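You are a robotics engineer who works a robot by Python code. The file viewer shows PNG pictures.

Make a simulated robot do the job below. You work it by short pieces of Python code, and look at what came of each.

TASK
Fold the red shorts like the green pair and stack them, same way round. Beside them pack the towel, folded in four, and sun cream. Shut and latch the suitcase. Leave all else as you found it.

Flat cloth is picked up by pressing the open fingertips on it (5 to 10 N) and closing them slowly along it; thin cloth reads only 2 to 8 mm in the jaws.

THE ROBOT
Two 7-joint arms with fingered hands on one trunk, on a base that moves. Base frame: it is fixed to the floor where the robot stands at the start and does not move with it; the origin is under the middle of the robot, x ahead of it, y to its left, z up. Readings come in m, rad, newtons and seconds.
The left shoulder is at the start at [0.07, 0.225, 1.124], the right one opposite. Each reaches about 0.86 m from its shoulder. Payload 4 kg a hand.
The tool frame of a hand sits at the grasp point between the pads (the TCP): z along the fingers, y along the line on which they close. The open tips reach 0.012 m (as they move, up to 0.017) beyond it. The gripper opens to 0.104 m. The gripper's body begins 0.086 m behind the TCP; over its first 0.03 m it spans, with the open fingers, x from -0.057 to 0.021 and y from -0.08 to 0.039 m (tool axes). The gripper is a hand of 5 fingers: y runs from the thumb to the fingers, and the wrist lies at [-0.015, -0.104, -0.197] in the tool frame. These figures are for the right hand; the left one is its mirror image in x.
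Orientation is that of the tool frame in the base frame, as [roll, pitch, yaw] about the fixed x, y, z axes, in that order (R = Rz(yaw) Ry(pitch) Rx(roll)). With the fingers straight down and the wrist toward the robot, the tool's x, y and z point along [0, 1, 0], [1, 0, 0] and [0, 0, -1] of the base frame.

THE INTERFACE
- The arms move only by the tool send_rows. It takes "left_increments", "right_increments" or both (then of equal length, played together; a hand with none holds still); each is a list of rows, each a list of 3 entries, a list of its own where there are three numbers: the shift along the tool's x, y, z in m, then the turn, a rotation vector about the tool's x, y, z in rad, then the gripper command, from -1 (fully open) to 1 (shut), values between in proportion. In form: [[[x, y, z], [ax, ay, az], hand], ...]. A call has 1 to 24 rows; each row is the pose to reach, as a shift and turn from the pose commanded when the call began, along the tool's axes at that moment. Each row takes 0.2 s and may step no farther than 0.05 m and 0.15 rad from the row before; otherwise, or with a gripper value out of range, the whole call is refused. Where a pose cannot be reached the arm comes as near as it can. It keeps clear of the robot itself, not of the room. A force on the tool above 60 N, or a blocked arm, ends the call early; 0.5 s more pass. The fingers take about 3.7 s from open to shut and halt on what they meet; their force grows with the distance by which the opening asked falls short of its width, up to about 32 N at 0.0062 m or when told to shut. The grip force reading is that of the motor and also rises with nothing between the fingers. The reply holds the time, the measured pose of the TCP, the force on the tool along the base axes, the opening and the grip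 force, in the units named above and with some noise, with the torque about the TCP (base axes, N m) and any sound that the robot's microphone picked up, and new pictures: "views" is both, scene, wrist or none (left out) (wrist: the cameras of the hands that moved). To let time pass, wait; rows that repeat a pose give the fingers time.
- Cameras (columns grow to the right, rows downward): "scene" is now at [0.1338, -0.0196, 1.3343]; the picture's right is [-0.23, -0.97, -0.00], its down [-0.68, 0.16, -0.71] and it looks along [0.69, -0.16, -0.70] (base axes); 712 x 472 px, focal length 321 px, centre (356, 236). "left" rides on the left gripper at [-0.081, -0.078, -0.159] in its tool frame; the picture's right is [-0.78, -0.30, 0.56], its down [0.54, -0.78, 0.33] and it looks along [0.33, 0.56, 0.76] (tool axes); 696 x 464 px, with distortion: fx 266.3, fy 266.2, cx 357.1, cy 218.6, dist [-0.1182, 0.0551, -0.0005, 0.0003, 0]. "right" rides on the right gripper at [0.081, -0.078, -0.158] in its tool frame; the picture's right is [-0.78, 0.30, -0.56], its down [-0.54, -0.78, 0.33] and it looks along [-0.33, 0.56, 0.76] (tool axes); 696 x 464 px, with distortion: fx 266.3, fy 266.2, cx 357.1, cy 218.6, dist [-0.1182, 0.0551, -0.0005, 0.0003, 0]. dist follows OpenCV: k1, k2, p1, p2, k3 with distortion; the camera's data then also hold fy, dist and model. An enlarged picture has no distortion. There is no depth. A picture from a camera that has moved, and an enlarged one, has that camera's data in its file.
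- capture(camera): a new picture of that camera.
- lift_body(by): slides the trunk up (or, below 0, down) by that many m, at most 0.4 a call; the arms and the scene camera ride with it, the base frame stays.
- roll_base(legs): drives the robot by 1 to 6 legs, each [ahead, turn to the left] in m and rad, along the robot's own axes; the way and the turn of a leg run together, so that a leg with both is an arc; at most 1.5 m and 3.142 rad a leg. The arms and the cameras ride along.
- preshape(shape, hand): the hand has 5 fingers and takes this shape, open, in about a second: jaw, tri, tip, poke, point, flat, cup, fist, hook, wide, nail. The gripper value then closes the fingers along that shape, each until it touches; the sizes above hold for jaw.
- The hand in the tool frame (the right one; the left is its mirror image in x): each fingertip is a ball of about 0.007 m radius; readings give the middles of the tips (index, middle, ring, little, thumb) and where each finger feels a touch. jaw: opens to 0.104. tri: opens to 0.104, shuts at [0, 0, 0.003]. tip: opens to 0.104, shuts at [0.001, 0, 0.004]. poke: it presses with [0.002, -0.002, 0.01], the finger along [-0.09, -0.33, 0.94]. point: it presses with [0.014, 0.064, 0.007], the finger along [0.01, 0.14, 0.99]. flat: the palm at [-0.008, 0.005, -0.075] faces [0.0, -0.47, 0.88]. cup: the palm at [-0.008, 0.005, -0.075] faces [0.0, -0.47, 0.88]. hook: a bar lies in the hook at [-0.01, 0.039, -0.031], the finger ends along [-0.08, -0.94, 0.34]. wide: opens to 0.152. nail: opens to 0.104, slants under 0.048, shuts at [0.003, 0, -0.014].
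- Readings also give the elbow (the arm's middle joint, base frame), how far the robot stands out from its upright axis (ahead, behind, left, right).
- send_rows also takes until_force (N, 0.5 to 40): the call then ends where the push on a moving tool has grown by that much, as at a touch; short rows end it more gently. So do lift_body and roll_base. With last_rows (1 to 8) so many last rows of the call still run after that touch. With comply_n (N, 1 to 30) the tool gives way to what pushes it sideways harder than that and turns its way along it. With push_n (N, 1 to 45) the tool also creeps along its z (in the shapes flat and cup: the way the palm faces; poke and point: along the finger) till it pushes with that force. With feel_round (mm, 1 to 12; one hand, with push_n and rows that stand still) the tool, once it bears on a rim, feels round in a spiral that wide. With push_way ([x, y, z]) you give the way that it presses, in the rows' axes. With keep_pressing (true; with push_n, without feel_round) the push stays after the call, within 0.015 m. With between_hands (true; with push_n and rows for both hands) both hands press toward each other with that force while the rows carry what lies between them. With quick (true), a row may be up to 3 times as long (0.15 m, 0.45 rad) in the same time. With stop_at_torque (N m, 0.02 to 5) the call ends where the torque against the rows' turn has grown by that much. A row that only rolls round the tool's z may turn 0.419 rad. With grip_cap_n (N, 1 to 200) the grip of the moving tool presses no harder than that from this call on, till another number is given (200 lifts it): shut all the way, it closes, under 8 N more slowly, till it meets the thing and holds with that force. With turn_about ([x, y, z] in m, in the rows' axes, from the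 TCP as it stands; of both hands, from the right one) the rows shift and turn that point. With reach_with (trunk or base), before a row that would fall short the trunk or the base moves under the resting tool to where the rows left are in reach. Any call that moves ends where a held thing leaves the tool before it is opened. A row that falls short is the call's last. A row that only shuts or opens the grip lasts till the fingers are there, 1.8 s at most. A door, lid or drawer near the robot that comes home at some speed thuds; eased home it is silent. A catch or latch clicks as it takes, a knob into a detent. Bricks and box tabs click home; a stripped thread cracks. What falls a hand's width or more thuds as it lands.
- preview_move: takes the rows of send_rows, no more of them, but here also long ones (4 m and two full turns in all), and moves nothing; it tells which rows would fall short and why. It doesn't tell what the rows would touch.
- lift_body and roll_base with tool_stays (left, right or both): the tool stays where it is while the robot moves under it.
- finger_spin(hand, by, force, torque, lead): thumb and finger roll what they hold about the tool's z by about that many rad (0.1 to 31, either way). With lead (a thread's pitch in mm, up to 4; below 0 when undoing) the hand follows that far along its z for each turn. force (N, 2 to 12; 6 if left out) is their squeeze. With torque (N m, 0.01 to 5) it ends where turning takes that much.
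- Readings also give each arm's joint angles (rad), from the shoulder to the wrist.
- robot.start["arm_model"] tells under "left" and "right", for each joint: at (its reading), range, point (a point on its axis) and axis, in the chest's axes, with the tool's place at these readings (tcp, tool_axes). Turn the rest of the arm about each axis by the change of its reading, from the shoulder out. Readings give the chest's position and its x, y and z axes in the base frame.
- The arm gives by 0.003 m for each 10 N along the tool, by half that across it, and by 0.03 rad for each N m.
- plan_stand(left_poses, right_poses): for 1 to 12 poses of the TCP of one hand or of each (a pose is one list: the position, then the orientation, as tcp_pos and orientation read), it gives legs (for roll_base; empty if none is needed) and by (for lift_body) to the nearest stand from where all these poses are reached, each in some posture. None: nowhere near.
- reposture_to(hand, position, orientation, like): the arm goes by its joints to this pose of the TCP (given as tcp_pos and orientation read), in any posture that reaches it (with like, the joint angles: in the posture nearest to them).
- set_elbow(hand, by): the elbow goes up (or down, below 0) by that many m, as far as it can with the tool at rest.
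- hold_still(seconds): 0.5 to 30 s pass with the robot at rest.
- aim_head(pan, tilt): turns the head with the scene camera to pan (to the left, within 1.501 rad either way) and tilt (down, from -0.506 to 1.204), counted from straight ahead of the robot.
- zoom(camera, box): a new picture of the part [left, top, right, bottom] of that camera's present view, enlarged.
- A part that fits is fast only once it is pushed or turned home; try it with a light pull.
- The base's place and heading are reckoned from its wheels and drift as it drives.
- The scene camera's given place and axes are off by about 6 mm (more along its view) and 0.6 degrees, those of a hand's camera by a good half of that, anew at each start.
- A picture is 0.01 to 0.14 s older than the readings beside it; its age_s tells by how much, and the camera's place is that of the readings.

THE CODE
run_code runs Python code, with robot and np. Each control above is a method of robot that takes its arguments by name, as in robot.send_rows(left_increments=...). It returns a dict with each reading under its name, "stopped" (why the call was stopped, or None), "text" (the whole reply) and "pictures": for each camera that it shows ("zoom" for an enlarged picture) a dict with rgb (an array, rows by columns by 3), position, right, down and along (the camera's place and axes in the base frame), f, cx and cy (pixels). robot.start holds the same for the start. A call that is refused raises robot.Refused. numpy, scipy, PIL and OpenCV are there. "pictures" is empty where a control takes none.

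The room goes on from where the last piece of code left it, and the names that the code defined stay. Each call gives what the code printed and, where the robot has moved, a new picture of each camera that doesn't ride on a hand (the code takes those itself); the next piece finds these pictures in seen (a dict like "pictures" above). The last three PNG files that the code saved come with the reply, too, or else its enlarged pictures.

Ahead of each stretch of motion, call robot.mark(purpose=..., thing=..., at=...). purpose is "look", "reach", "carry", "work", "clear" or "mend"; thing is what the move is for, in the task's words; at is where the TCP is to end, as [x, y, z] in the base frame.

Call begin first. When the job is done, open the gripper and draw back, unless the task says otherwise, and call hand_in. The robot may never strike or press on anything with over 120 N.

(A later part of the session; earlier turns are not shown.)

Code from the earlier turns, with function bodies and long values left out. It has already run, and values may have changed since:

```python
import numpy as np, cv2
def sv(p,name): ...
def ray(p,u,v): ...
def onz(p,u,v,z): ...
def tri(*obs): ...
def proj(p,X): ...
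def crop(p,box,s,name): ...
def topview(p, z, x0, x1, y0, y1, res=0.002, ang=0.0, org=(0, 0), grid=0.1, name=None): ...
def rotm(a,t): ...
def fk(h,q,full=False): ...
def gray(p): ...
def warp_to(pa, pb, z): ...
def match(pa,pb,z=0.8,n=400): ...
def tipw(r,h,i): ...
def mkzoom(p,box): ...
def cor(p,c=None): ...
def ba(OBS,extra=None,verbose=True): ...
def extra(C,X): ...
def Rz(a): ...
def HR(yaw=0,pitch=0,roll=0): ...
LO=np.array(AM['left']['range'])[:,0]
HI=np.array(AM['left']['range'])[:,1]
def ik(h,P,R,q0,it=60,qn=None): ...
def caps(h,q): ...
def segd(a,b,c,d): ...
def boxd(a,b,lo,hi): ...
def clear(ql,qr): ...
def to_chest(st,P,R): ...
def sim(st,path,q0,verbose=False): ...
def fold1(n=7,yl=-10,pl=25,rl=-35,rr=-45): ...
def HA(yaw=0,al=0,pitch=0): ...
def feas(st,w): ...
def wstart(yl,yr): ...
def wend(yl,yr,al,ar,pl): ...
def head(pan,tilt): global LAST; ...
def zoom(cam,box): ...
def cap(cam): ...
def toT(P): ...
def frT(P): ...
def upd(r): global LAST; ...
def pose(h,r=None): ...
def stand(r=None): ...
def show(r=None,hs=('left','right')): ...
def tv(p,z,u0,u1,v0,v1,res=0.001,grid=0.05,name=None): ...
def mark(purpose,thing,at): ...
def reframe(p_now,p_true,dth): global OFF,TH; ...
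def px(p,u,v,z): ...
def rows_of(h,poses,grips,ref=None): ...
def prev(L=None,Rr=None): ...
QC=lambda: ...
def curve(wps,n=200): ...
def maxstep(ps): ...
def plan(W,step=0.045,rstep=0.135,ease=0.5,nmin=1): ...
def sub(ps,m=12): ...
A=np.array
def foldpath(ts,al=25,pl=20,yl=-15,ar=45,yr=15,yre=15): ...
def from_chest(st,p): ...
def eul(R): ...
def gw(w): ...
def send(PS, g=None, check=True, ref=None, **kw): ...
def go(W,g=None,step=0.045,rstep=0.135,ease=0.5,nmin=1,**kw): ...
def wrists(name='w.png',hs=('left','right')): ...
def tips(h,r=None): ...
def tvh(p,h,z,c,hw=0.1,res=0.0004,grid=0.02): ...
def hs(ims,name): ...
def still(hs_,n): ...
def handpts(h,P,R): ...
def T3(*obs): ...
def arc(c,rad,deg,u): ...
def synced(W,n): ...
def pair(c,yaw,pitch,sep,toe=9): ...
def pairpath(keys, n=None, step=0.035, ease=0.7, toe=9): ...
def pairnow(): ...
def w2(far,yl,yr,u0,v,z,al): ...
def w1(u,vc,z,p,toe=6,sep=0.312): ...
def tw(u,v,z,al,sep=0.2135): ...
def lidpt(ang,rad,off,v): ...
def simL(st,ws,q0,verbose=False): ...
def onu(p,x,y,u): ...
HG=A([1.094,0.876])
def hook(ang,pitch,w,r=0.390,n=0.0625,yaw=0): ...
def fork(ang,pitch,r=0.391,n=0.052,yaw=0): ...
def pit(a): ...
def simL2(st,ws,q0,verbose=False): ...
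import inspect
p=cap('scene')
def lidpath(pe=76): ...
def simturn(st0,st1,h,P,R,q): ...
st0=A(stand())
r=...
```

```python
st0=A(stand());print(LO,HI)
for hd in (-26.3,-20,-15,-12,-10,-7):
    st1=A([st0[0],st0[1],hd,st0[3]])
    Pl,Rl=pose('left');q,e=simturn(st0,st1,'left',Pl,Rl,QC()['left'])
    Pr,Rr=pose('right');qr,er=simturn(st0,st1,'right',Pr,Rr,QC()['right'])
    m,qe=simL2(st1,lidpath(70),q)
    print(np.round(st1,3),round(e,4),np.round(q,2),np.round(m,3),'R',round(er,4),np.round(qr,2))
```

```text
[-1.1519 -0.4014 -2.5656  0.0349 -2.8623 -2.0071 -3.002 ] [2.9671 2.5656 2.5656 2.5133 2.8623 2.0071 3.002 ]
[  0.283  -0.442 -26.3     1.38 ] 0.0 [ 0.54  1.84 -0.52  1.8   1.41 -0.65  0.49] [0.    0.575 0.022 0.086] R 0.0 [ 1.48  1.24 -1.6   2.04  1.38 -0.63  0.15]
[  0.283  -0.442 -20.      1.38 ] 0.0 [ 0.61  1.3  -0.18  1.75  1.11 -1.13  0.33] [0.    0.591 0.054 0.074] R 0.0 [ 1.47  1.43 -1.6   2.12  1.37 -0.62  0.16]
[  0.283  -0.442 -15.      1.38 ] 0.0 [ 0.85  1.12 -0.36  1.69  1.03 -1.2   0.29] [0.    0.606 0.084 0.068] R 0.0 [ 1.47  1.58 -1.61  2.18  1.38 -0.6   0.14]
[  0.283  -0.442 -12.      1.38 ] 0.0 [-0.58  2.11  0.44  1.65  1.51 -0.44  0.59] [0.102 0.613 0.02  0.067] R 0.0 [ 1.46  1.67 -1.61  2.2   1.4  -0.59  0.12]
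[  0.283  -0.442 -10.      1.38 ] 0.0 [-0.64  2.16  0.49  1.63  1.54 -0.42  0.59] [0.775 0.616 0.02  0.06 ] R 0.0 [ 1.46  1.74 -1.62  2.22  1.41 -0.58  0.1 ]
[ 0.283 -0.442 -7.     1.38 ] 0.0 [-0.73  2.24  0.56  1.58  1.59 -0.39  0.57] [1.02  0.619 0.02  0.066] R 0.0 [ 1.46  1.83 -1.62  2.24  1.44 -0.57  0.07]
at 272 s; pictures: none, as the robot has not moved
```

```python
for pe in (76,70,64,58):
    ws=lidpath(pe);ws=ws[:7]+ws[7::2]+[ws[-1]]
    print(pe,len(ws));prev(L=ws)
m,qe=simL2(st0,lidpath(70),QC()['left'],verbose=True)
ps=cap('scene');pl=cap('left');sv(pl,'l.png')
z1=zoom('scene',[270,100,400,190]);sv(z1,'z1.png')
```

```text
76 17
every row is in reach
left fingertips at the last pose, as now bent (base frame): [[0.74, 0.074, 0.968], [0.734, 0.09, 0.967], [0.724, 0.105, 0.968], [0.709, 0.114, 0.969], [0.718, 0.073, 0.887]]
70 17
every row is in reach
left fingertips at the last pose, as now bent (base frame): [[0.744, 0.076, 0.966], [0.738, 0.092, 0.966], [0.728, 0.106, 0.968], [0.713, 0.115, 0.969], [0.714, 0.072, 0.889]]
64 17
every row is in reach
left fingertips at the last pose, as now bent (base frame): [[0.747, 0.077, 0.964], [0.741, 0.093, 0.964], [0.732, 0.108, 0.966], [0.717, 0.117, 0.969], [0.71, 0.07, 0.89]]
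58 17
every row is in reach
left fingertips at the last pose, as now bent (base frame): [[0.751, 0.079, 0.962], [0.745, 0.094, 0.962], [0.735, 0.109, 0.964], [0.721, 0.118, 0.968], [0.706, 0.069, 0.892]]
[0.    0.493 0.691 0.331] [-0.28  1.87  0.2   1.51  1.33 -0.55  0.64] [ 0.6274 -0.011   1.4725]
[0.    0.574 0.245 0.301] [-0.91  2.18  0.38  1.05  1.44 -0.28  0.86] [ 0.7113 -0.1048  1.4849]
[0.    0.574 0.165 0.302] [-0.99  2.18  0.36  1.05  1.21 -0.21  1.14] [ 0.7191 -0.11    1.4721]
[0.    0.558 0.321 0.3  ] [-0.83  2.18  0.25  1.16  1.42 -0.28  0.94] [ 0.7035 -0.0995  1.4952]
[0.    0.543 0.43  0.304] [-0.71  2.14  0.23  1.25  1.52 -0.4   0.8 ] [ 0.6867 -0.0823  1.5043]
[0.    0.529 0.473 0.308] [-0.6   2.09  0.23  1.33  1.56 -0.53  0.72] [ 0.6711 -0.066   1.5079]
[0.    0.517 0.511 0.312] [-0.5   2.05  0.22  1.39  1.59 -0.65  0.67] [ 0.6572 -0.0521  1.5086]
[0.    0.552 0.451 0.305] [-0.69  2.11  0.36  1.19  1.75 -0.65  0.51] [ 0.6835 -0.0779  1.5038]
[0.    0.507 0.532 0.315] [-0.45  2.03  0.18  1.44  1.47 -0.62  0.77] [ 0.6505 -0.0449  1.5069]
[0.    0.462 0.638 0.327] [-0.18  1.93  0.01  1.66  1.18 -0.66  0.97] [ 0.6192 -0.012   1.4895]
[0.    0.418 0.667 0.327] [ 0.21  1.84 -0.32  1.85  0.95 -0.73  1.1 ] [0.5889 0.0148 1.4635]
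[0.    0.376 0.499 0.311] [ 0.45  1.91 -0.63  2.01  0.73 -0.69  1.34] [0.5603 0.0238 1.4758]
[0.    0.337 0.352 0.293] [ 0.6   1.97 -0.86  2.16  0.46 -0.69  1.59] [0.5356 0.0305 1.481 ]
[0.    0.302 0.226 0.271] [ 0.73  2.01 -1.08  2.29  0.19 -0.74  1.79] [0.5146 0.0371 1.4777]
[0.    0.274 0.126 0.245] [ 0.83  2.03 -1.3   2.39 -0.09 -0.82  1.96] [0.4989 0.0422 1.471 ]
[0.    0.254 0.059 0.214] [ 0.88  2.03 -1.52  2.45 -0.38 -0.93  2.11] [0.4915 0.0456 1.463 ]
[0.    0.245 0.03  0.186] [ 0.89  2.   -1.73  2.48 -0.65 -1.07  2.23] [0.4964 0.0472 1.4533]
[0.    0.249 0.043 0.162] [ 0.86  1.93 -1.91  2.47 -0.88 -1.27  2.33] [0.516  0.0466 1.4382]
[0.    0.265 0.098 0.141] [ 0.8   1.8  -2.05  2.42 -1.04 -1.49  2.4 ] [0.5475 0.0417 1.4132]
[0.    0.291 0.188 0.123] [ 0.7   1.64 -2.13  2.33 -1.14 -1.72  2.44] [0.582  0.0301 1.3769]
[0.    0.325 0.097 0.11 ] [ 0.56  1.47 -2.1   2.21 -1.18 -1.91  2.47] [0.6061 0.0141 1.333 ]
[0.    0.363 0.021 0.1  ] [ 0.19  1.35 -1.78  2.06 -1.25 -1.99  2.48] [0.5982 0.0077 1.2889]
[0.    0.406 0.022 0.093] [-0.09  1.22 -1.49  1.9  -1.34 -1.98  2.48] [0.571  0.0054 1.2488]
[0.    0.45  0.034 0.089] [-0.21  1.09 -1.34  1.71 -1.42 -1.97  2.52] [ 0.5428 -0.0034  1.2118]
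[0.    0.497 0.069 0.086] [-0.3   0.94 -1.2   1.5  -1.51 -1.94  2.59] [ 0.5096 -0.0185  1.1763]
at 272 s; pictures: scene, l.png, z1.png
```

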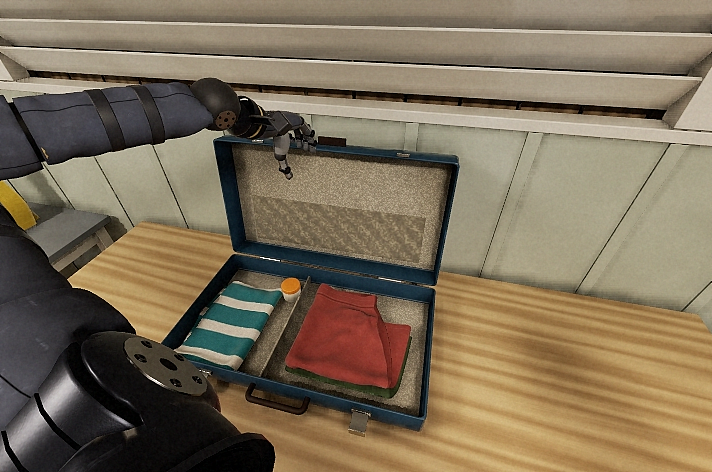

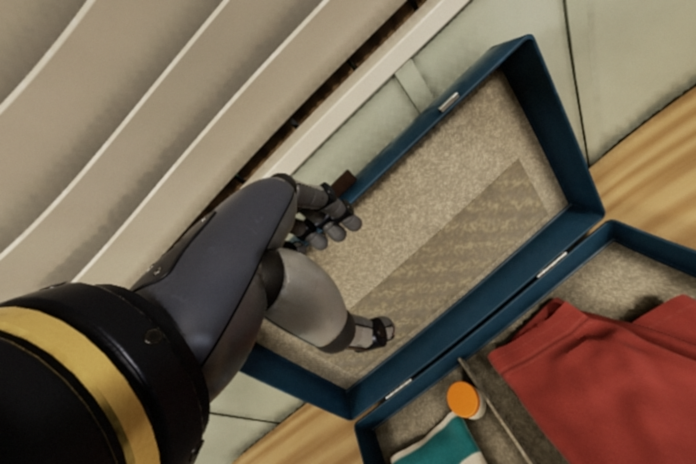

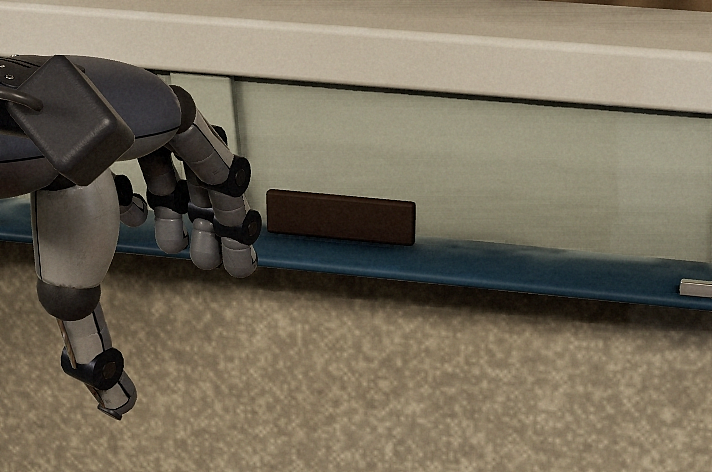

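```python
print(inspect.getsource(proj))
import cv2
from PIL import Image
def prT(p,X): return np.array(proj(cor(p),frT(X))).ravel()[:2]
def model(ang):
    L=[]
    vl,vr=0.165,-0.505
    rim=[A([0.719,vl,0.872]),A([0.719,vr,0.872]),A([1.093,vr,0.872]),A([1.093,vl,0.872])]
    L+=[(rim[i],rim[(i+1)%4]) for i in range(4)]
    q=[lidpt(ang,0.377,0,vl),lidpt(ang,0.377,0,vr),lidpt(ang,0.0,0,vr),lidpt(ang,0.0,0,vl)]
    L+=[(q[i],q[(i+1)%4]) for i in range(4)]
    q=[lidpt(ang,0.400,0.049,-0.126),lidpt(ang,0.400,0.049,-0.207),lidpt(ang,0.378,0.049,-0.207),lidpt(ang,0.378,0.049,-0.126)]
    L+=[(q[i],q[(i+1)%4]) for i in range(4)]
    return L
def ovl(p,L,name,sc=2,box=None):
    im=cv2.resize(np.ascontiguousarray(p['rgb']),None,fx=sc,fy=sc,interpolation=cv2.INTER_CUBIC)
    for a,b in L:
        pts=A([prT(p,a+(b-a)*s) for s in np.linspace(0,1,12)])
        pts=((pts+0.5)*sc-0.5)
        cv2.polylines(im,[np.round(pts*16).astype(np.int32)],False,(0,255,0),1,cv2.LINE_AA,4)
    if box is not None: im=im[box[1]*sc:box[3]*sc,box[0]*sc:box[2]*sc]
    Image.fromarray(im).save(name)
ovl(ps,model(101),'o1.png',3,(150,110,490,450));ovl(pl,model(101),'o2.png',3,(300,10,696,464));ovl(z1,model(101),'o3.png',1)
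```

```text
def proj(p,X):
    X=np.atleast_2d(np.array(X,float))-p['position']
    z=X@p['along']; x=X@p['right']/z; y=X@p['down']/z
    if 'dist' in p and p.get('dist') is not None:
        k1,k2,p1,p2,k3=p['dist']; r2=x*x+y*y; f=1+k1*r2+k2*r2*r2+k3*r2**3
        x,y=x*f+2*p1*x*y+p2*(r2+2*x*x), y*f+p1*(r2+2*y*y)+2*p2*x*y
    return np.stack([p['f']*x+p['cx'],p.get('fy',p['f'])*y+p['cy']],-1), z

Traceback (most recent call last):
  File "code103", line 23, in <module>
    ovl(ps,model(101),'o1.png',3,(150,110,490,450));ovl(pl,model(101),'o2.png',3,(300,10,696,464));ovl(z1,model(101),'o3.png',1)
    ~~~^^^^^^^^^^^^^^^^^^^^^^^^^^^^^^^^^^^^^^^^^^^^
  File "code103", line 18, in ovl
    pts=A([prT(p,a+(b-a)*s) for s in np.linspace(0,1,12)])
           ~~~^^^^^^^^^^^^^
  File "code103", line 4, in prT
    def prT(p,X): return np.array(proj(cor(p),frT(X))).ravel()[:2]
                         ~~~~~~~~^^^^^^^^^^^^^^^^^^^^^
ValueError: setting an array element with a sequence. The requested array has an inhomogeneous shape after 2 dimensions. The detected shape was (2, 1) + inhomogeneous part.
at 272 s; pictures: none, as the robot has not moved
```

```python
def prT(p,X): return proj(cor(p),frT(X))[0][0]
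ovl(ps,model(101),'o1.png',3,(150,110,490,450));ovl(pl,model(101),'o2.png',3,(300,10,696,464));ovl(z1,model(101),'o3.png',1)
```

```text
at 272 s; pictures: o1.png, o2.png, o3.png
```

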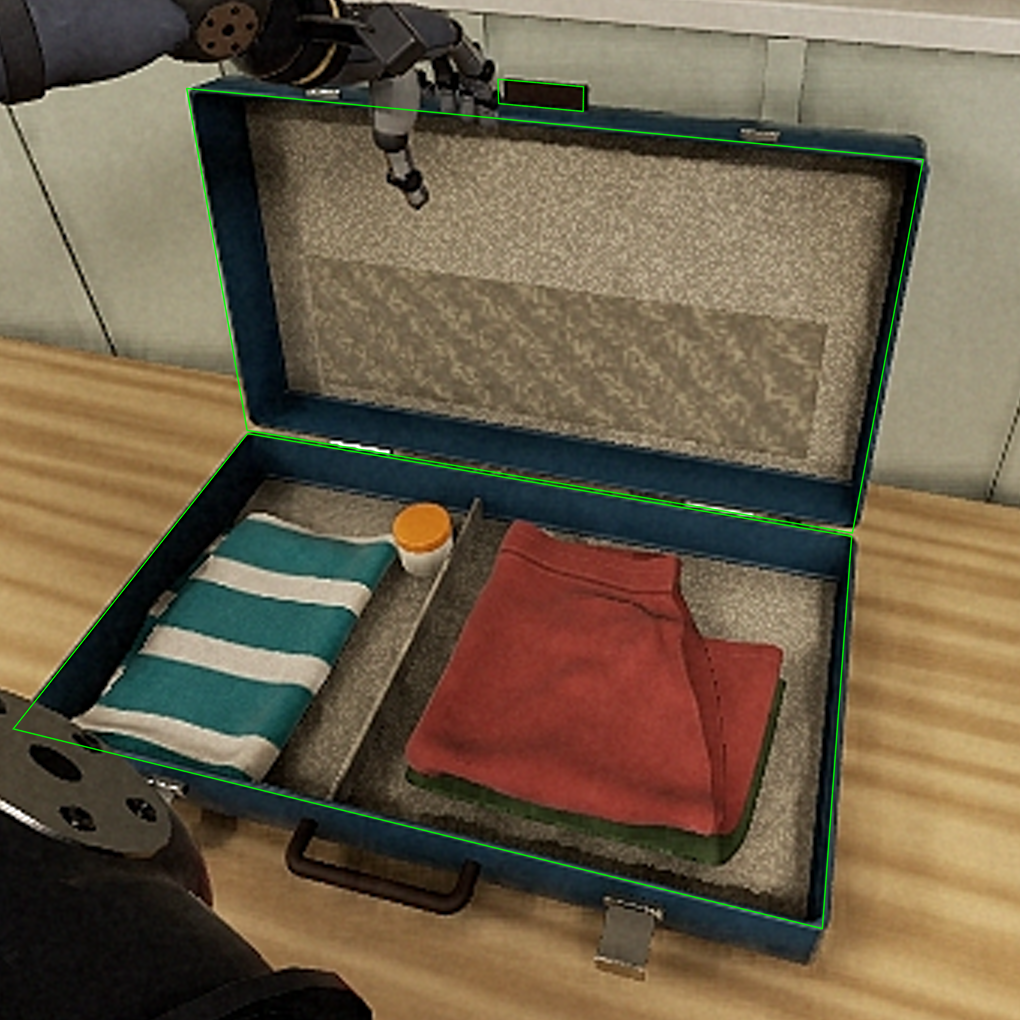

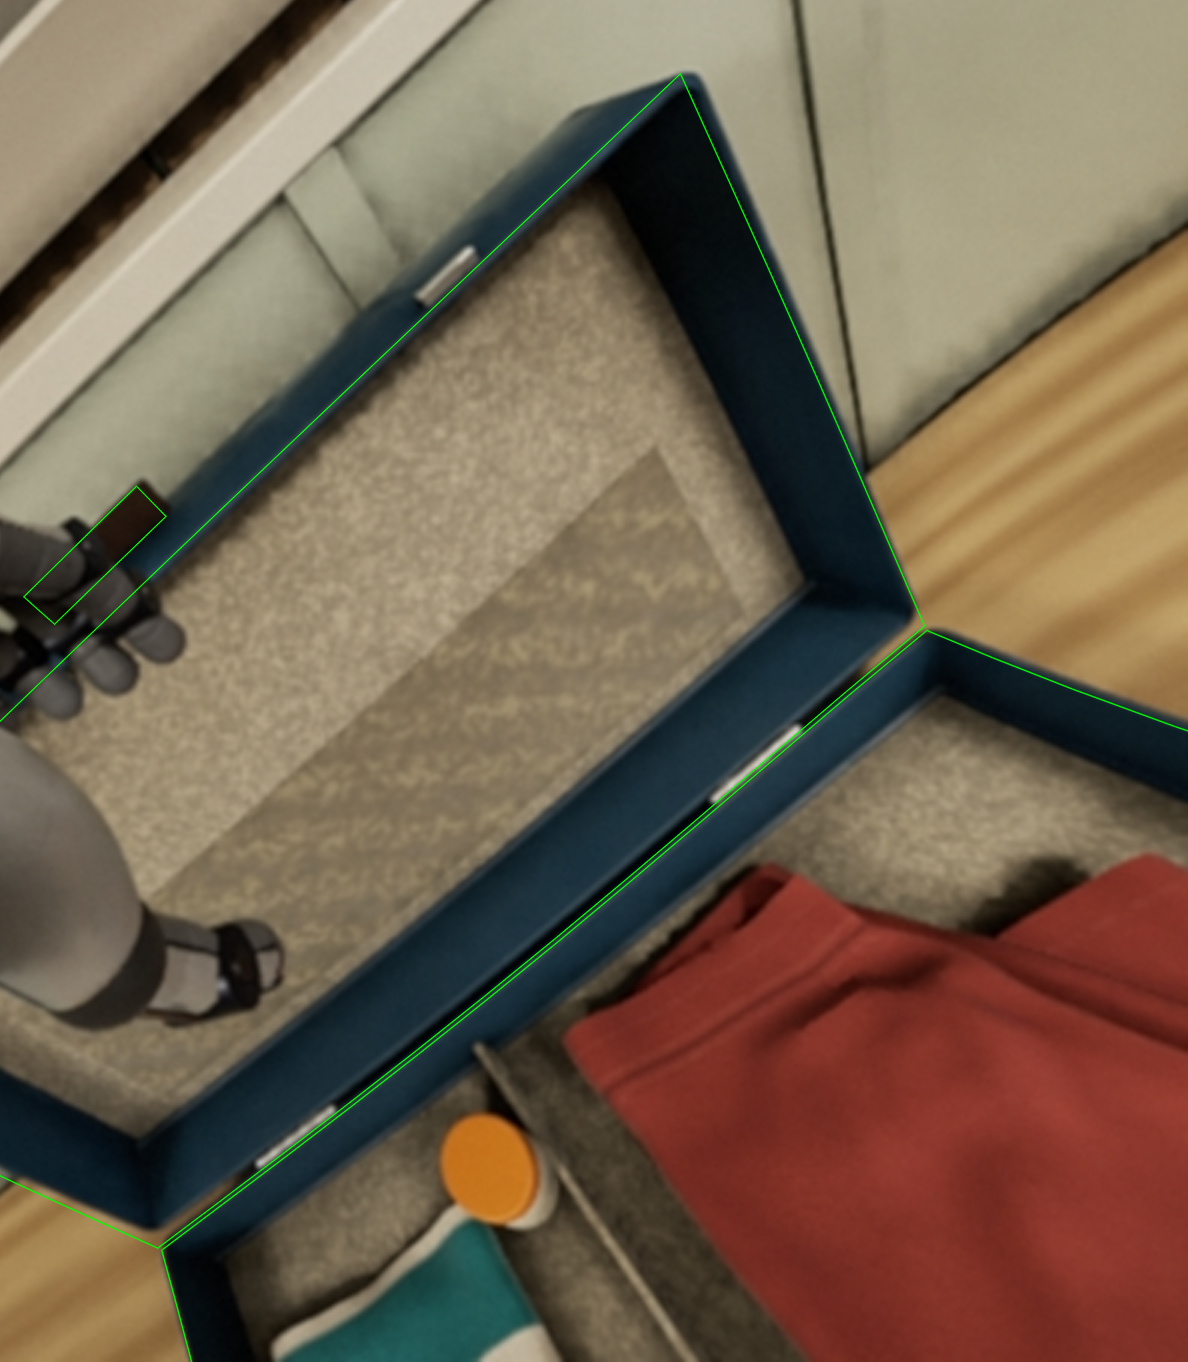

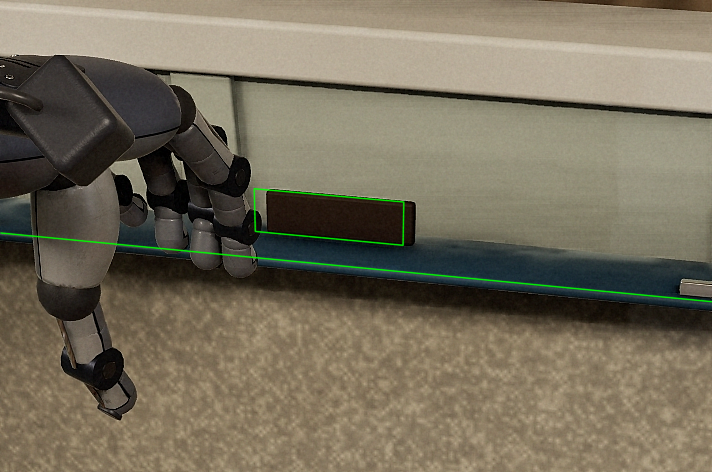

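```python
VT=-0.170   # TCP line; index..ring fingers and thumb all fall on the 0.08 m wide tab (centre -0.172)
VT=-0.176
Ph,Rh=hook(101,20,0.088,n=0.070)
print(Ph)
mark('reach','suitcase lid tab',Ph)
r=go({'left':[(A([1.10,-0.175,1.300]),HA(-7,0,19)),(Ph+[0,0,0.04],Rh)]},g={'left':gw(0.088)},step=0.035)
show(hs=['left']);print(tips('left'))
pl=cap('left');ps=cap('scene');z1=zoom('scene',[270,90,400,180])
ovl(pl,model(101),'o2.png',2);ovl(z1,model(101),'o3.png',1)
```

```text
[ 1.1878 -0.176   1.2318]
t 273.8 stopped None stand [  0.283  -0.442 -26.356   1.38 ]
  left [ 1.1886 -0.1773  1.2707] z [ 0.34 -0.   -0.94] y [ 0.94 -0.    0.34] F [-0.6  1.1 -0.6] w 0.0883 g 0.1 q [-0.96  2.21  0.46  0.97  1.73 -0.39  0.57] elb [ 0.72 -0.11  1.48]
  | left joints allow a turn about the tool's z of: [0.0, 0.0]
[[ 1.2377 -0.1828  1.2847]
 [ 1.2375 -0.1662  1.2843]
 [ 1.2368 -0.149   1.2884]
 [ 1.2321 -0.1349  1.3026]
 [ 1.1409 -0.1775  1.2501]]
code103:20: RuntimeWarning: invalid value encountered in cast
  cv2.polylines(im,[np.round(pts*16).astype(np.int32)],False,(0,255,0),1,cv2.LINE_AA,4)
at 274 s; pictures: scene, o2.png, o3.png
```

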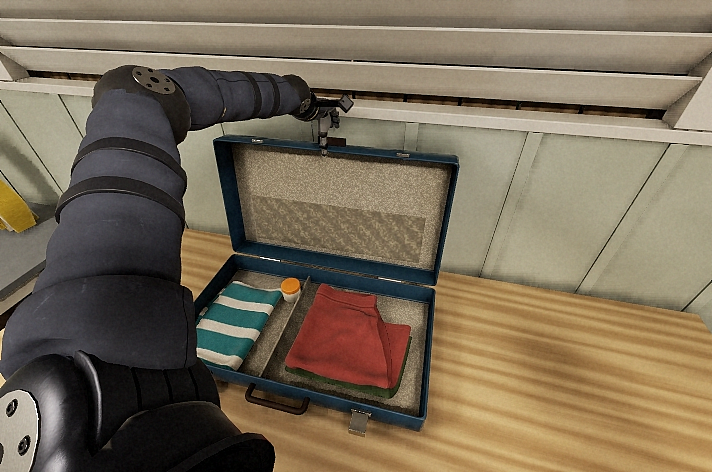

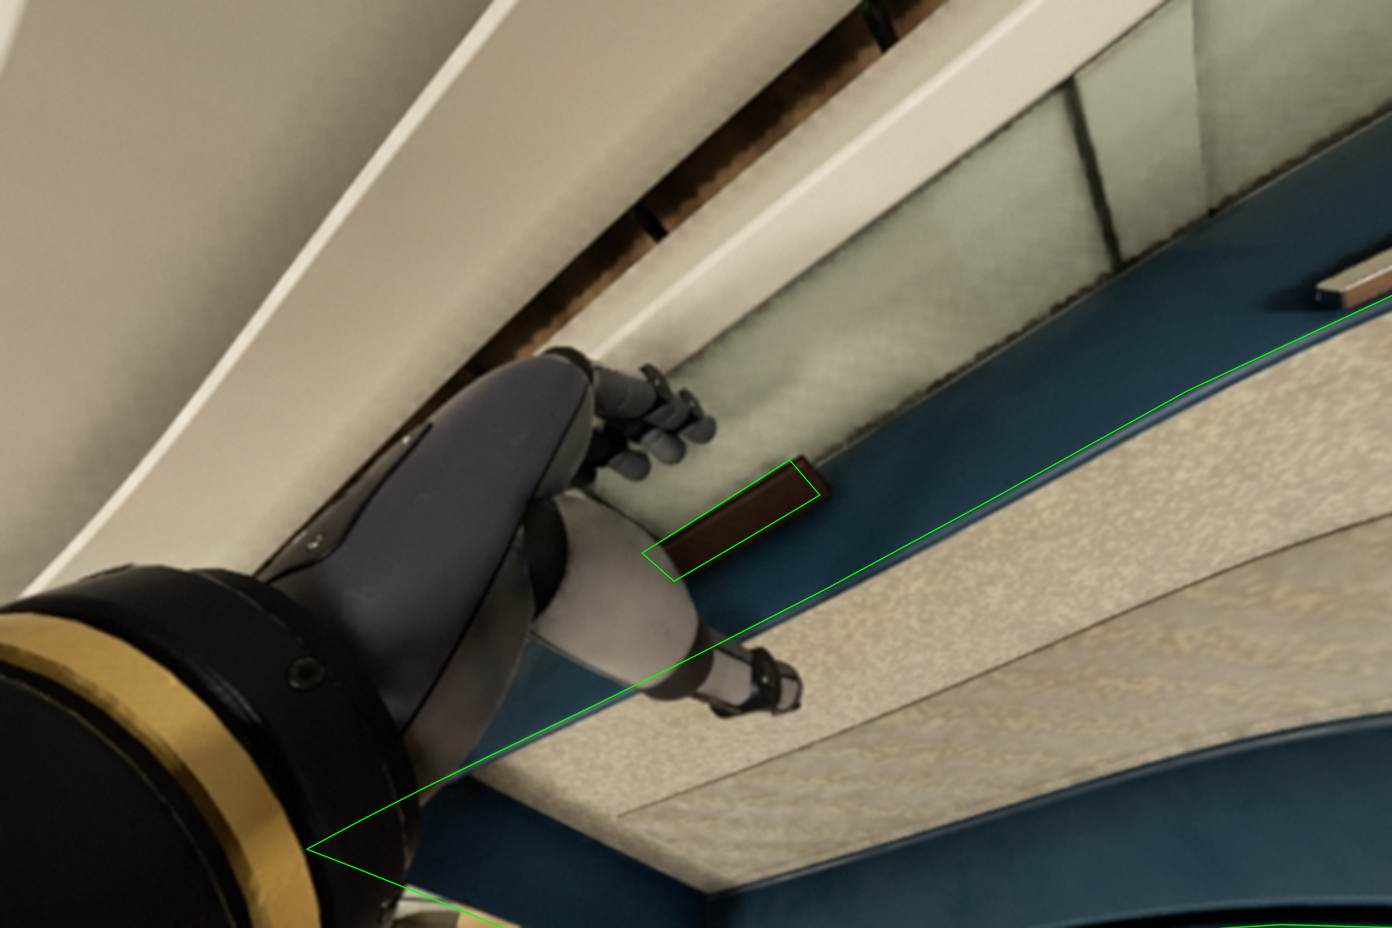

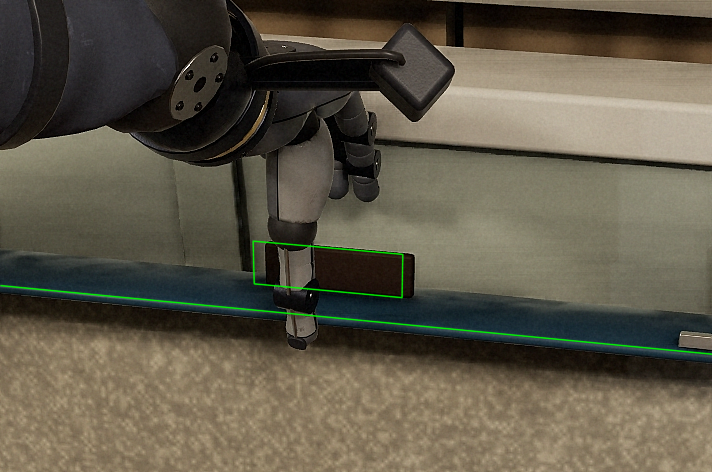

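```python
zl=zoom('left',[350,205,440,285]);sv(zl,'zl.png')
z2=zoom('scene',[315,125,375,165]);sv(z2,'z2.png')
zl2=zoom('left',[600,90,696,180]);sv(zl2,'zl2.png')
```

```text
at 274 s; pictures: zl.png, z2.png, zl2.png
```

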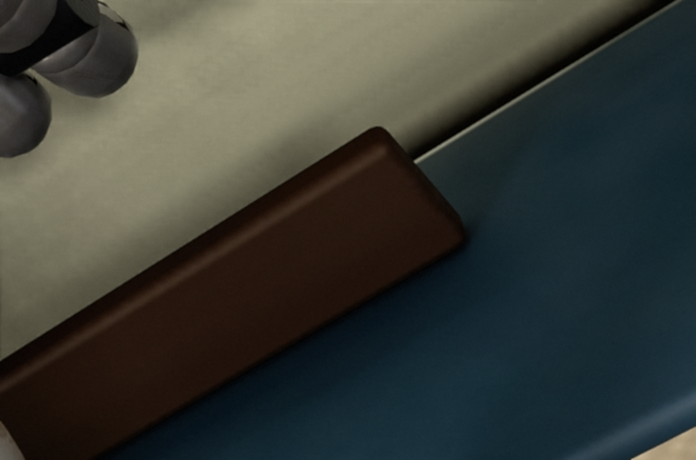

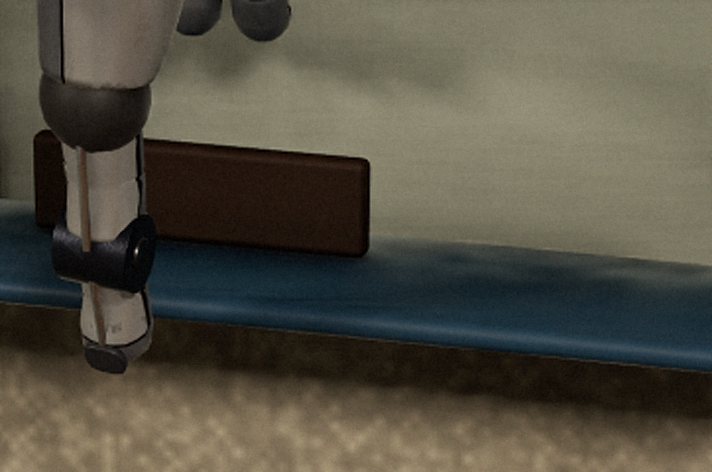

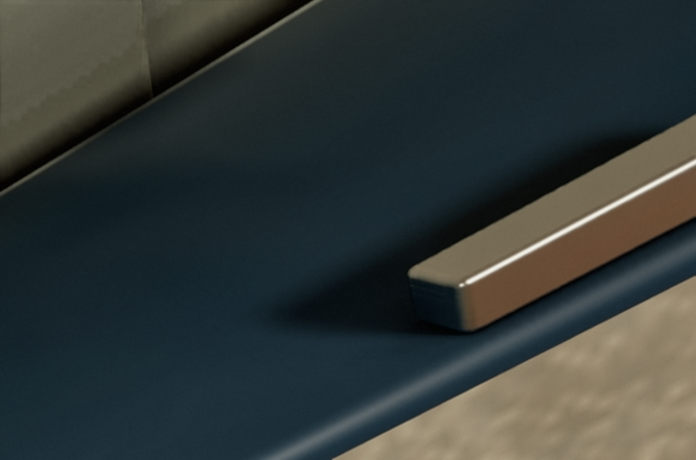

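```python
def rn(X,ang):
    a=np.radians(ang);d=A([X[0],X[2]])-HG;return np.round([d@A([-np.cos(a),np.sin(a)]),d@A([np.sin(a),np.cos(a)])],4)
for n_,o in (('top front',((zl,393,146),(z2,364,166))),('top rear',((zl,378,124),(z2,370,158))),('base',((zl,469,236),(z2,365,258)))):
    X,e=T3(*o);print(n_,X,e,rn(X,101))
# check on the fingertip: index tip centre
print(prT(zl,tips('left')[0]),prT(z2,tips('left')[0]),prT(z2,tips('left')[4]))
```

```text
top front [ 1.2077 -0.2151  1.2625] [0. 0.] [0.4011 0.0379]
top rear [ 1.2141 -0.2143  1.2617] [0.0005 0.0005] [0.4015 0.0443]
base [ 1.2079 -0.2142  1.2405] [0.0003 0.0003] [0.3795 0.0423]
[85.0447 44.2807] [258.7273   9.1157] [116.7292 328.5765]
at 274 s; pictures: none, as the robot has not moved
```

```python
NT=0.048
def fork(ang,pitch,r=0.391,n=None,yaw=0):
    n=NT if n is None else n
    R=HA(yaw,0,pitch);return lidpt(ang,r,n,VT)-R@A([0,0,0.003]),R
w=0.088
Pf,Rf=fork(84,6)
ft=Pf+Rf@A([0,w/2+0.007,0.004]);print('finger at end',ft,rn(ft,90))
W1=[hook(101,20,w,r=0.392,n=0.068)]
W2=[hook(98,16,w,r=0.391,n=0.060),hook(94,10,w,r=0.392,n=0.059),(Pf,Rf)]
mark('reach','suitcase lid tab',W1[0][0])
r=go({'left':W1},step=0.02);show(hs=['left'])
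if not r['stopped'] and np.linalg.norm(r['left_ft_force'])<6:
    mark('work','suitcase lid',Pf)
    r=go({'left':W2},step=0.012,rstep=0.06);show(hs=['left']);print(tips('left'))
pl=cap('left');ovl(pl,model(90)[4:],'o2.png',2)
```

```text
finger at end [ 1.1517 -0.176   1.2742] [0.3982 0.0577]
t 274.7 stopped None stand [  0.283  -0.442 -26.356   1.38 ]
  left [ 1.1861 -0.1758  1.2347] z [ 0.34 -0.   -0.94] y [ 0.94 -0.    0.34] F [-0.7  0.4 -0.2] w 0.0883 g 0.0 q [-0.99  2.23  0.37  1.    1.69 -0.28  0.69] elb [ 0.73 -0.12  1.48]
  | left joints allow a turn about the tool's z of: [0.0, 0.0]
t 277.1 stopped None stand [  0.283  -0.442 -26.356   1.38 ]
  left [ 1.1009 -0.1756  1.2715] z [ 0.1   0.01 -0.99] y [0.99 0.   0.1 ] F [ 2.4 -1.2 -1.6] w 0.0876 g 0.1 q [-0.64  2.14  0.3   1.25  1.74 -0.67  0.57] elb [ 0.68 -0.08  1.51]
  | left_touch: [[-0.0065, 0.0452, 0.0024], [0.0115, 0.0452, 0.0027], -, -, -]
  | left joints allow a turn about the tool's z of: [1.047, -1.571]
[[ 1.1512 -0.1812  1.2722]
 [ 1.1516 -0.1643  1.273 ]
 [ 1.1525 -0.1472  1.2771]
 [ 1.1505 -0.1331  1.2923]
 [ 1.0496 -0.176   1.2631]]
at 277 s; pictures: scene, o2.png
```

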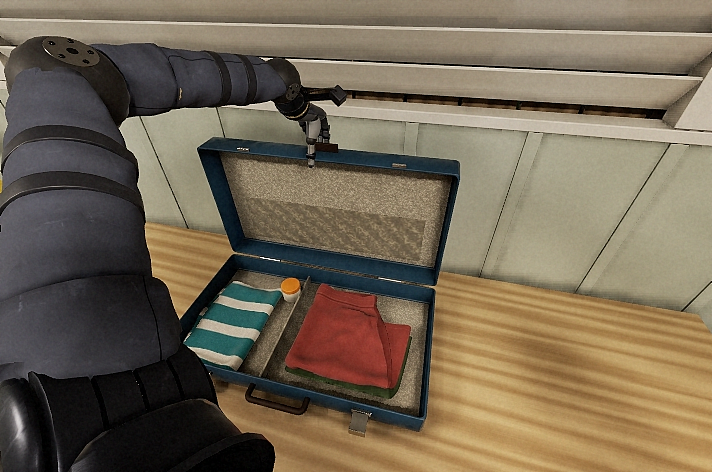

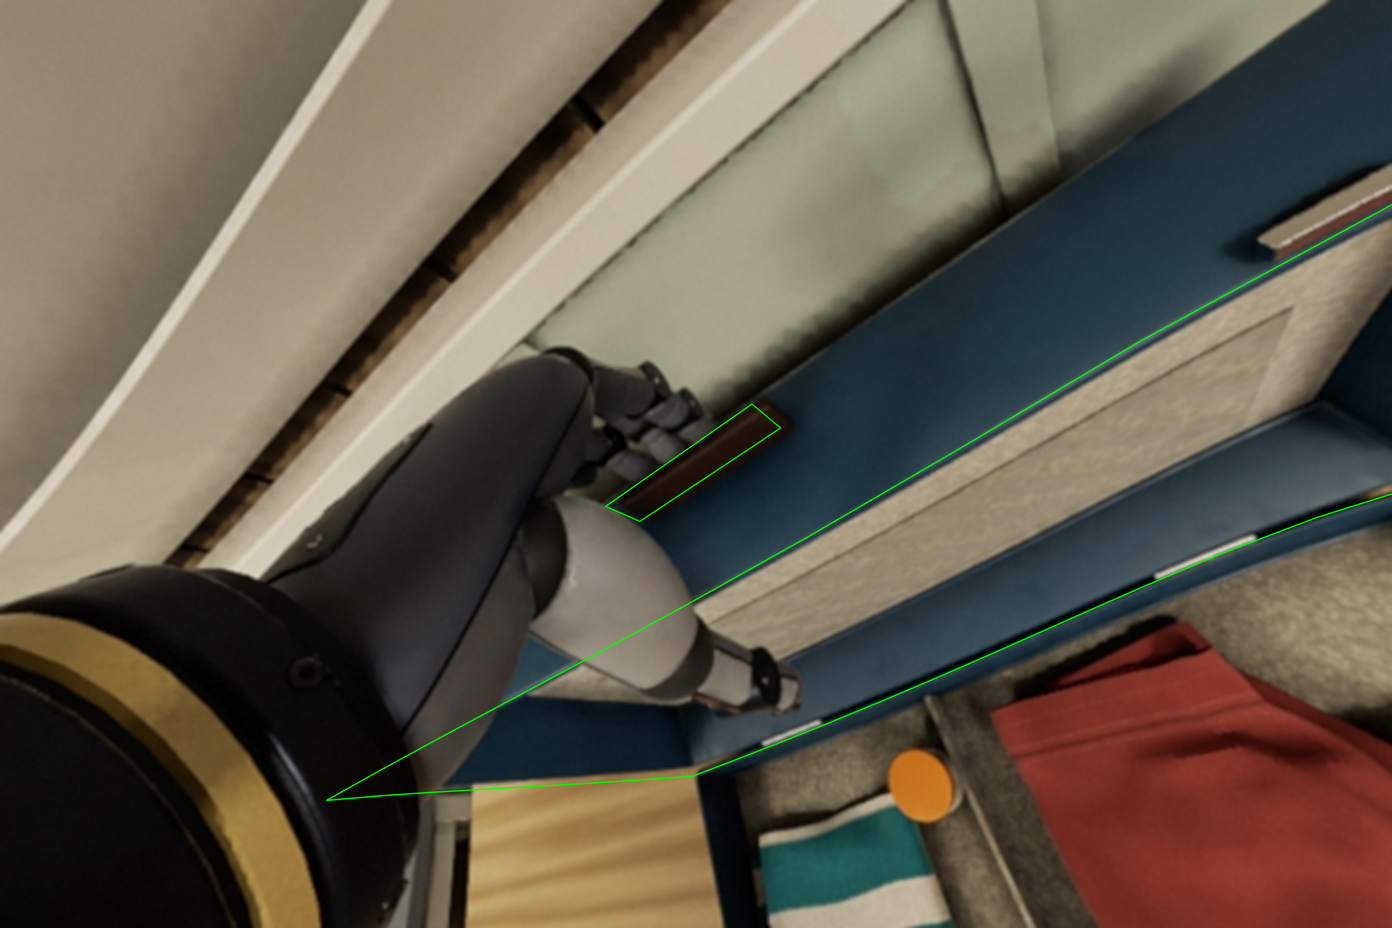

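```python
r=send(still(['left'],3),g={'left':1.0},grip_cap_n=14);show(hs=['left']);print(tips('left'))
pl=cap('left');ovl(pl,model(84)[4:],'o2.png',2)
```

```text
t 282.2 stopped None stand [  0.283  -0.442 -26.356   1.38 ]
  left [ 1.1008 -0.1756  1.2733] z [ 0.11  0.01 -0.99] y [0.99 0.   0.11] F [ 2.2 -0.6  0.9] w 0.0207 g 13.9 q [-0.64  2.14  0.3   1.25  1.74 -0.67  0.57] elb [ 0.68 -0.08  1.52]
  | left_touch: [[-0.007, 0.0162, 0.0028], [0.0116, 0.0162, 0.0035], -, -, [-0.0021, 0.0088, -0.0022]]
  | left joints allow a turn about the tool's z of: [1.047, -1.571]
[[ 1.122  -0.1813  1.2728]
 [ 1.1232 -0.165   1.2727]
 [ 1.1274 -0.1481  1.2762]
 [ 1.1421 -0.1332  1.2898]
 [ 1.1036 -0.1777  1.2759]]
at 282 s; pictures: scene, o2.png
```

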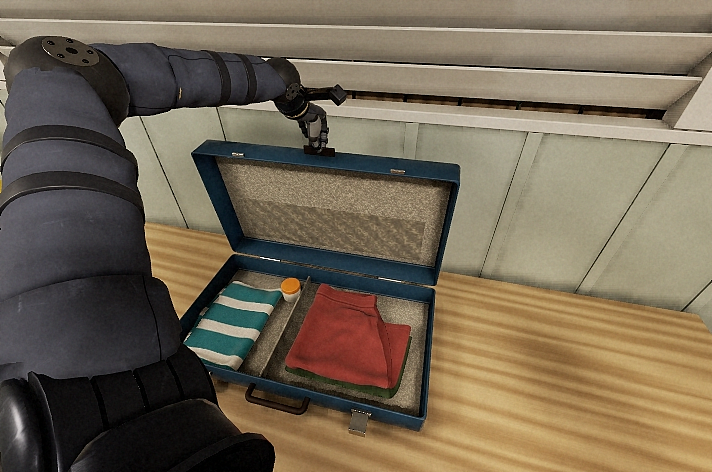

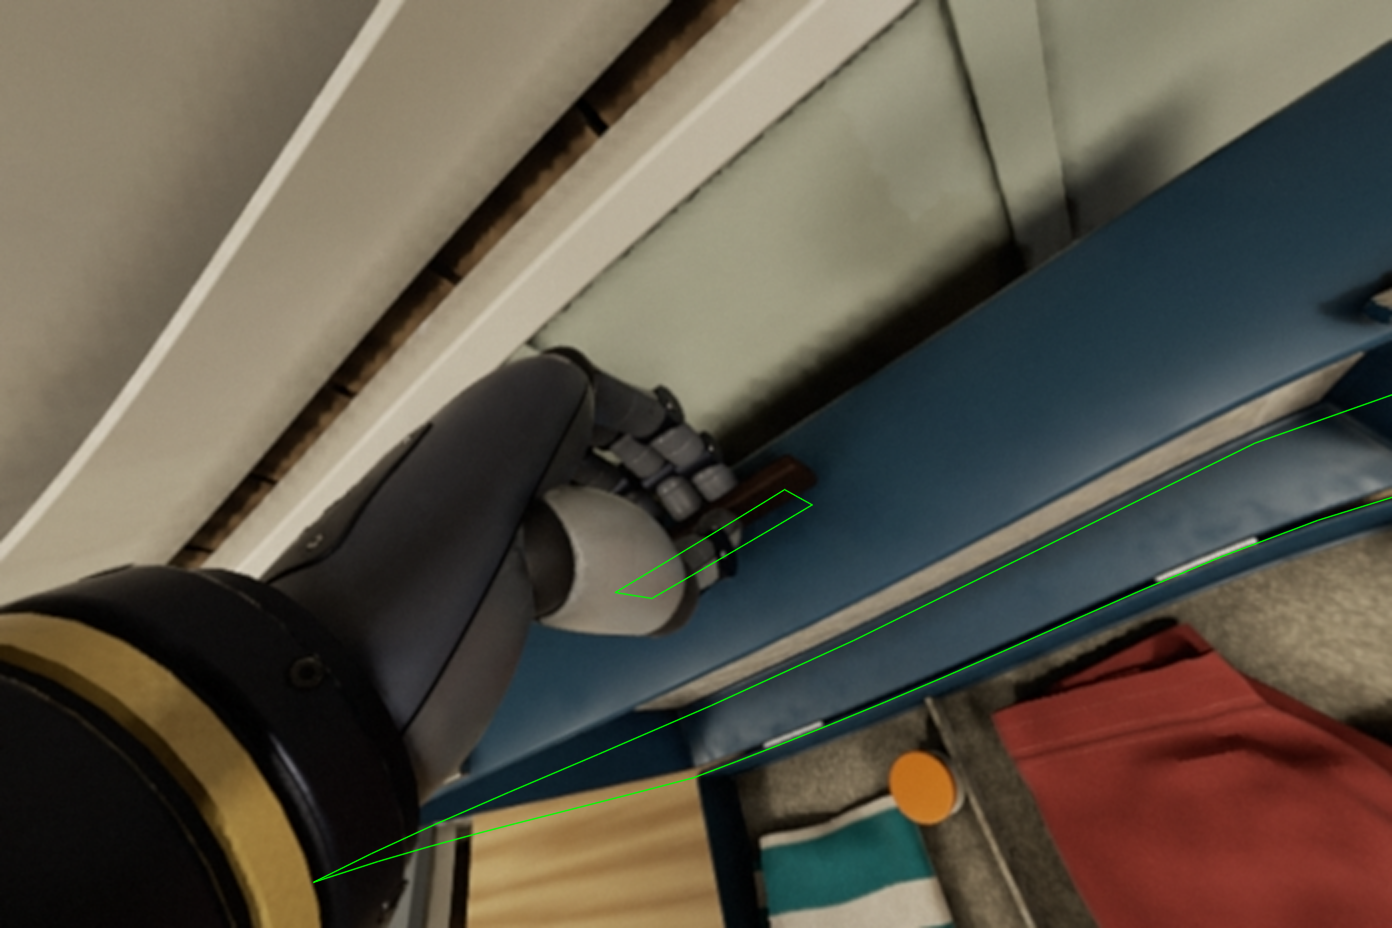

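```python
REFP=A([0,0.0125,0.001]);NT=0.0495
def lidstate():
    P,R=pose('left');X=P+R@REFP;d=A([X[0],X[2]])-HG;rho=np.linalg.norm(d)
    return np.degrees(np.arctan2(d[1],-d[0])-np.arcsin(NT/rho)),np.sqrt(rho**2-NT**2)
def fk2(ang,pitch,r=0.391):
    R=HA(0,0,pitch);return lidpt(ang,r,NT,VT)-R@REFP,R
print(lidstate())
PS=[fk2(a,p_,r_) for a,p_,r_ in ((85,6,0.3935),(84,6.5,0.391),(82.5,7.5,0.3895),(80.5,9.5,0.389),(79,11,0.3895),(78,12,0.390))]
r=send({'left':PS},g={'left':1.0},grip_cap_n=3);show(hs=['left']);print(lidstate());print(tips('left'))
pl=cap('left');ovl(pl,model(78)[4:],'o2.png',2)
```

```text
(np.float64(85.64342559243174), np.float64(0.3950418680536092))
STOPPED stopped in row 4 (left hand): the held thing left the tool; the commanded pose is now the measured one
t 283.4 stopped stopped in row 4 (left hand): the held thing left the tool; the commanded pose is now the measured one stand [  0.283  -0.442 -26.356   1.38 ]
  left [ 1.0718 -0.1758  1.2677] z [ 0.15 -0.   -0.99] y [0.99 0.   0.15] F [1.9 0.  1.4] w 0.0193 g 2.8 q [-0.46  2.07  0.17  1.45  1.54 -0.64  0.76] elb [ 0.66 -0.05  1.52]
  | left_touch: [[-0.0055, 0.017, 0.0034], -, -, -, -]
  | left joints allow a turn about the tool's z of: [1.396, -1.92]
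  | stopped in row 4 (left hand): the held thing left the tool; the commanded pose is now the measured one
(np.float64(81.34061683846176), np.float64(0.389587361439805))
[[ 1.0942 -0.1823  1.2667]
 [ 1.0948 -0.1647  1.2685]
 [ 1.0951 -0.1487  1.2716]
 [ 1.1125 -0.1335  1.2856]
 [ 1.0674 -0.1765  1.2647]]
at 284 s; pictures: scene, o2.png
```

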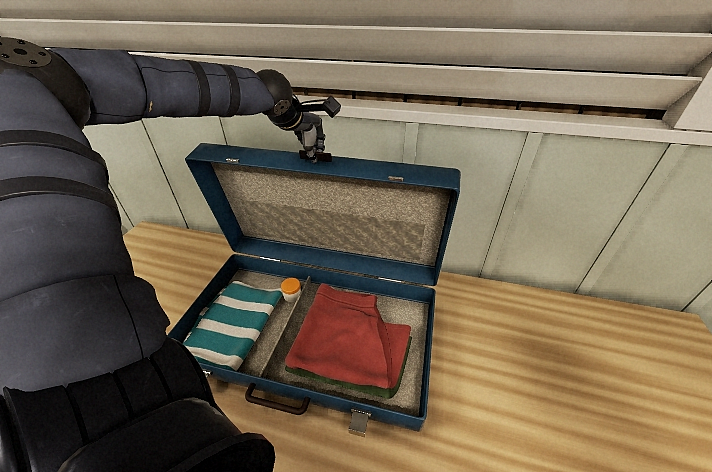

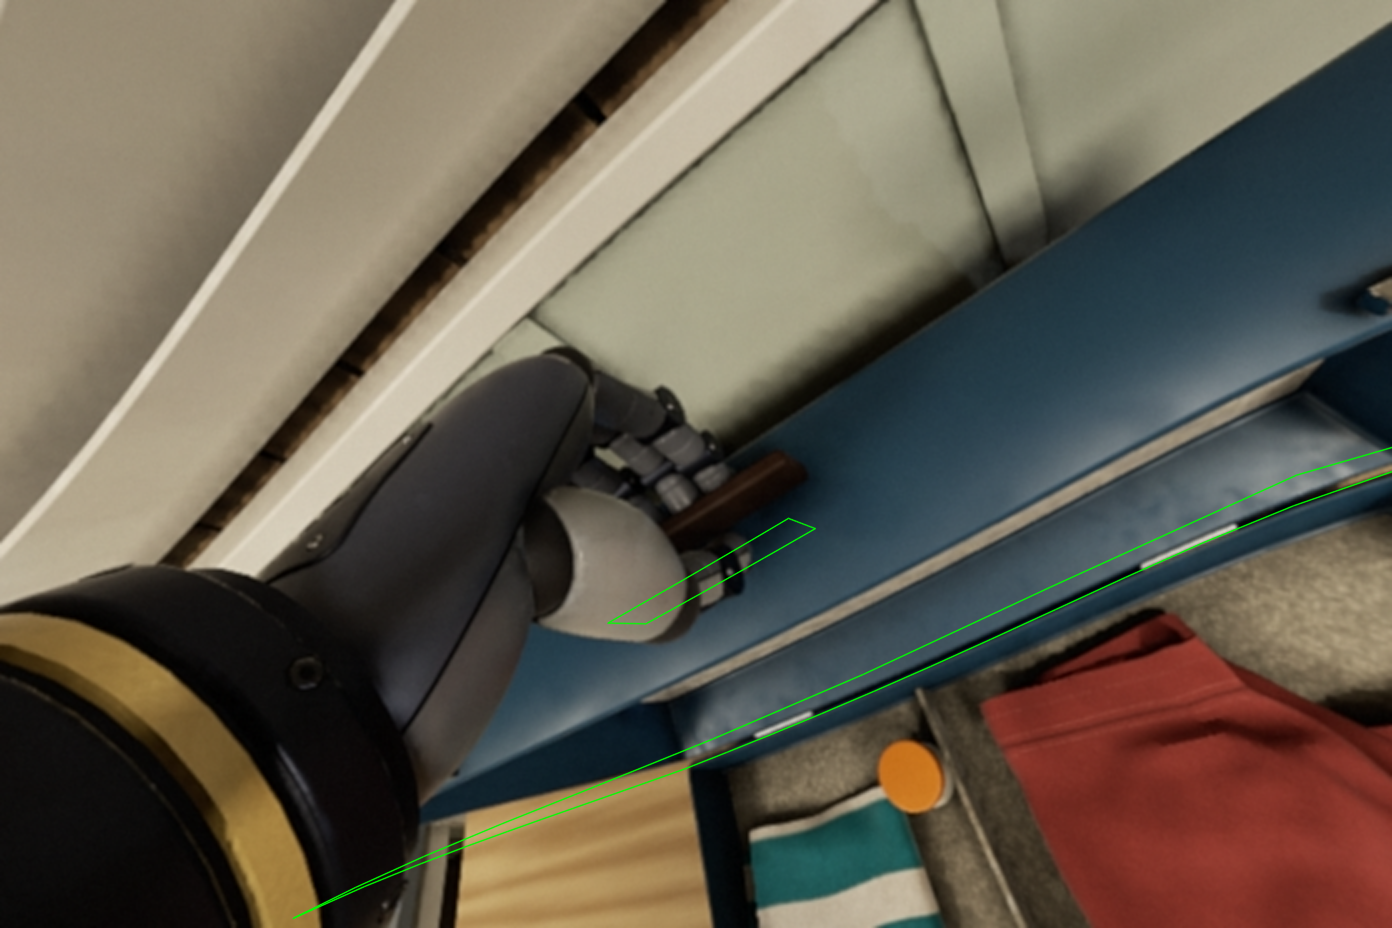

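```python
r=send(still(['left'],2),g={'left':1.0},grip_cap_n=14);show(hs=['left']);print(lidstate());print(tips('left'))
```

```text
t 286.9 stopped None stand [  0.283  -0.442 -26.356   1.38 ]
  left [ 1.0727 -0.176   1.2668] z [ 0.15 -0.   -0.99] y [0.99 0.   0.15] F [1.3 0.6 0.1] w 0.0189 g 14.0 q [-0.47  2.07  0.18  1.45  1.55 -0.64  0.75] elb [ 0.66 -0.05  1.52]
  | left_touch: [[-0.0058, 0.0146, 0.0026], [0.0112, 0.0154, 0.0031], -, -, [-0.0016, 0.007, -0.0007]]
  | left joints allow a turn about the tool's z of: [1.396, -1.92]
(np.float64(81.45306560430204), np.float64(0.38862077867577216))
[[ 1.0918 -0.1831  1.2669]
 [ 1.0933 -0.1652  1.2675]
 [ 1.0939 -0.1487  1.2696]
 [ 1.1134 -0.1336  1.2846]
 [ 1.0749 -0.1768  1.2686]]
at 287 s; pictures: scene
```

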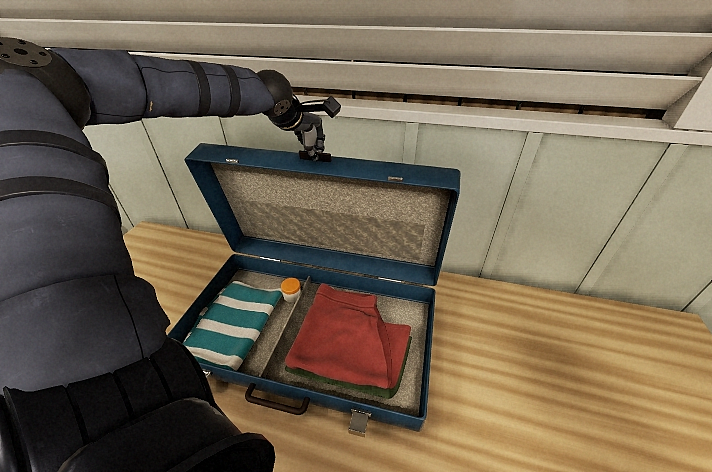

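```python
REFP=A([0,0.011,0.001]);a0,r0=lidstate();print(a0,r0)
pt=lambda a: float(np.interp(a,[0,a0],[74,8.6]))
def arcrows(a_from,a_to,n,r=0.3892,ease=0.5):
    x=np.linspace(0,1,n+1)[1:];s=(1-ease)*x+ease*(3*x*x-2*x**3)
    return [fk2(a,pt(a),r) for a in a_from+(a_to-a_from)*s]
mark('work','suitcase lid',fk2(0,74)[0])
r=send({'left':arcrows(a0,45,14)},g={'left':1.0});show(hs=['left']);print(lidstate());print(tips('left'))
pl=cap('left');ovl(pl,model(lidstate()[0])[4:],'o2.png',2)
```

```text
81.23186261704741 0.38843343775556594
t 290.1 stopped None stand [  0.283  -0.442 -26.356   1.379]
  left [ 0.8456 -0.1752  1.1792] z [ 0.62 -0.   -0.79] y [0.79 0.   0.62] F [ 0.7  1.  -0.9] w 0.0173 g 14.5 q [ 0.74  2.   -1.48  2.48 -0.47 -1.04  2.19] elb [0.52 0.04 1.47]
  | left_touch: [[-0.0061, 0.0131, 0.0043], [0.011, 0.0129, 0.0021], [0.0272, 0.0125, 0.0005], -, [-0.0011, 0.0058, -0.0006]]
  | left joints allow a turn about the tool's z of: [0.873, -0.175]
(np.float64(45.00400699541803), np.float64(0.3877337487995298))
[[ 0.8628 -0.1818  1.1881]
 [ 0.8635 -0.1643  1.189 ]
 [ 0.8604 -0.1481  1.1906]
 [ 0.8723 -0.1329  1.2148]
 [ 0.8447 -0.1758  1.1787]]
at 290 s; pictures: scene, o2.png
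```

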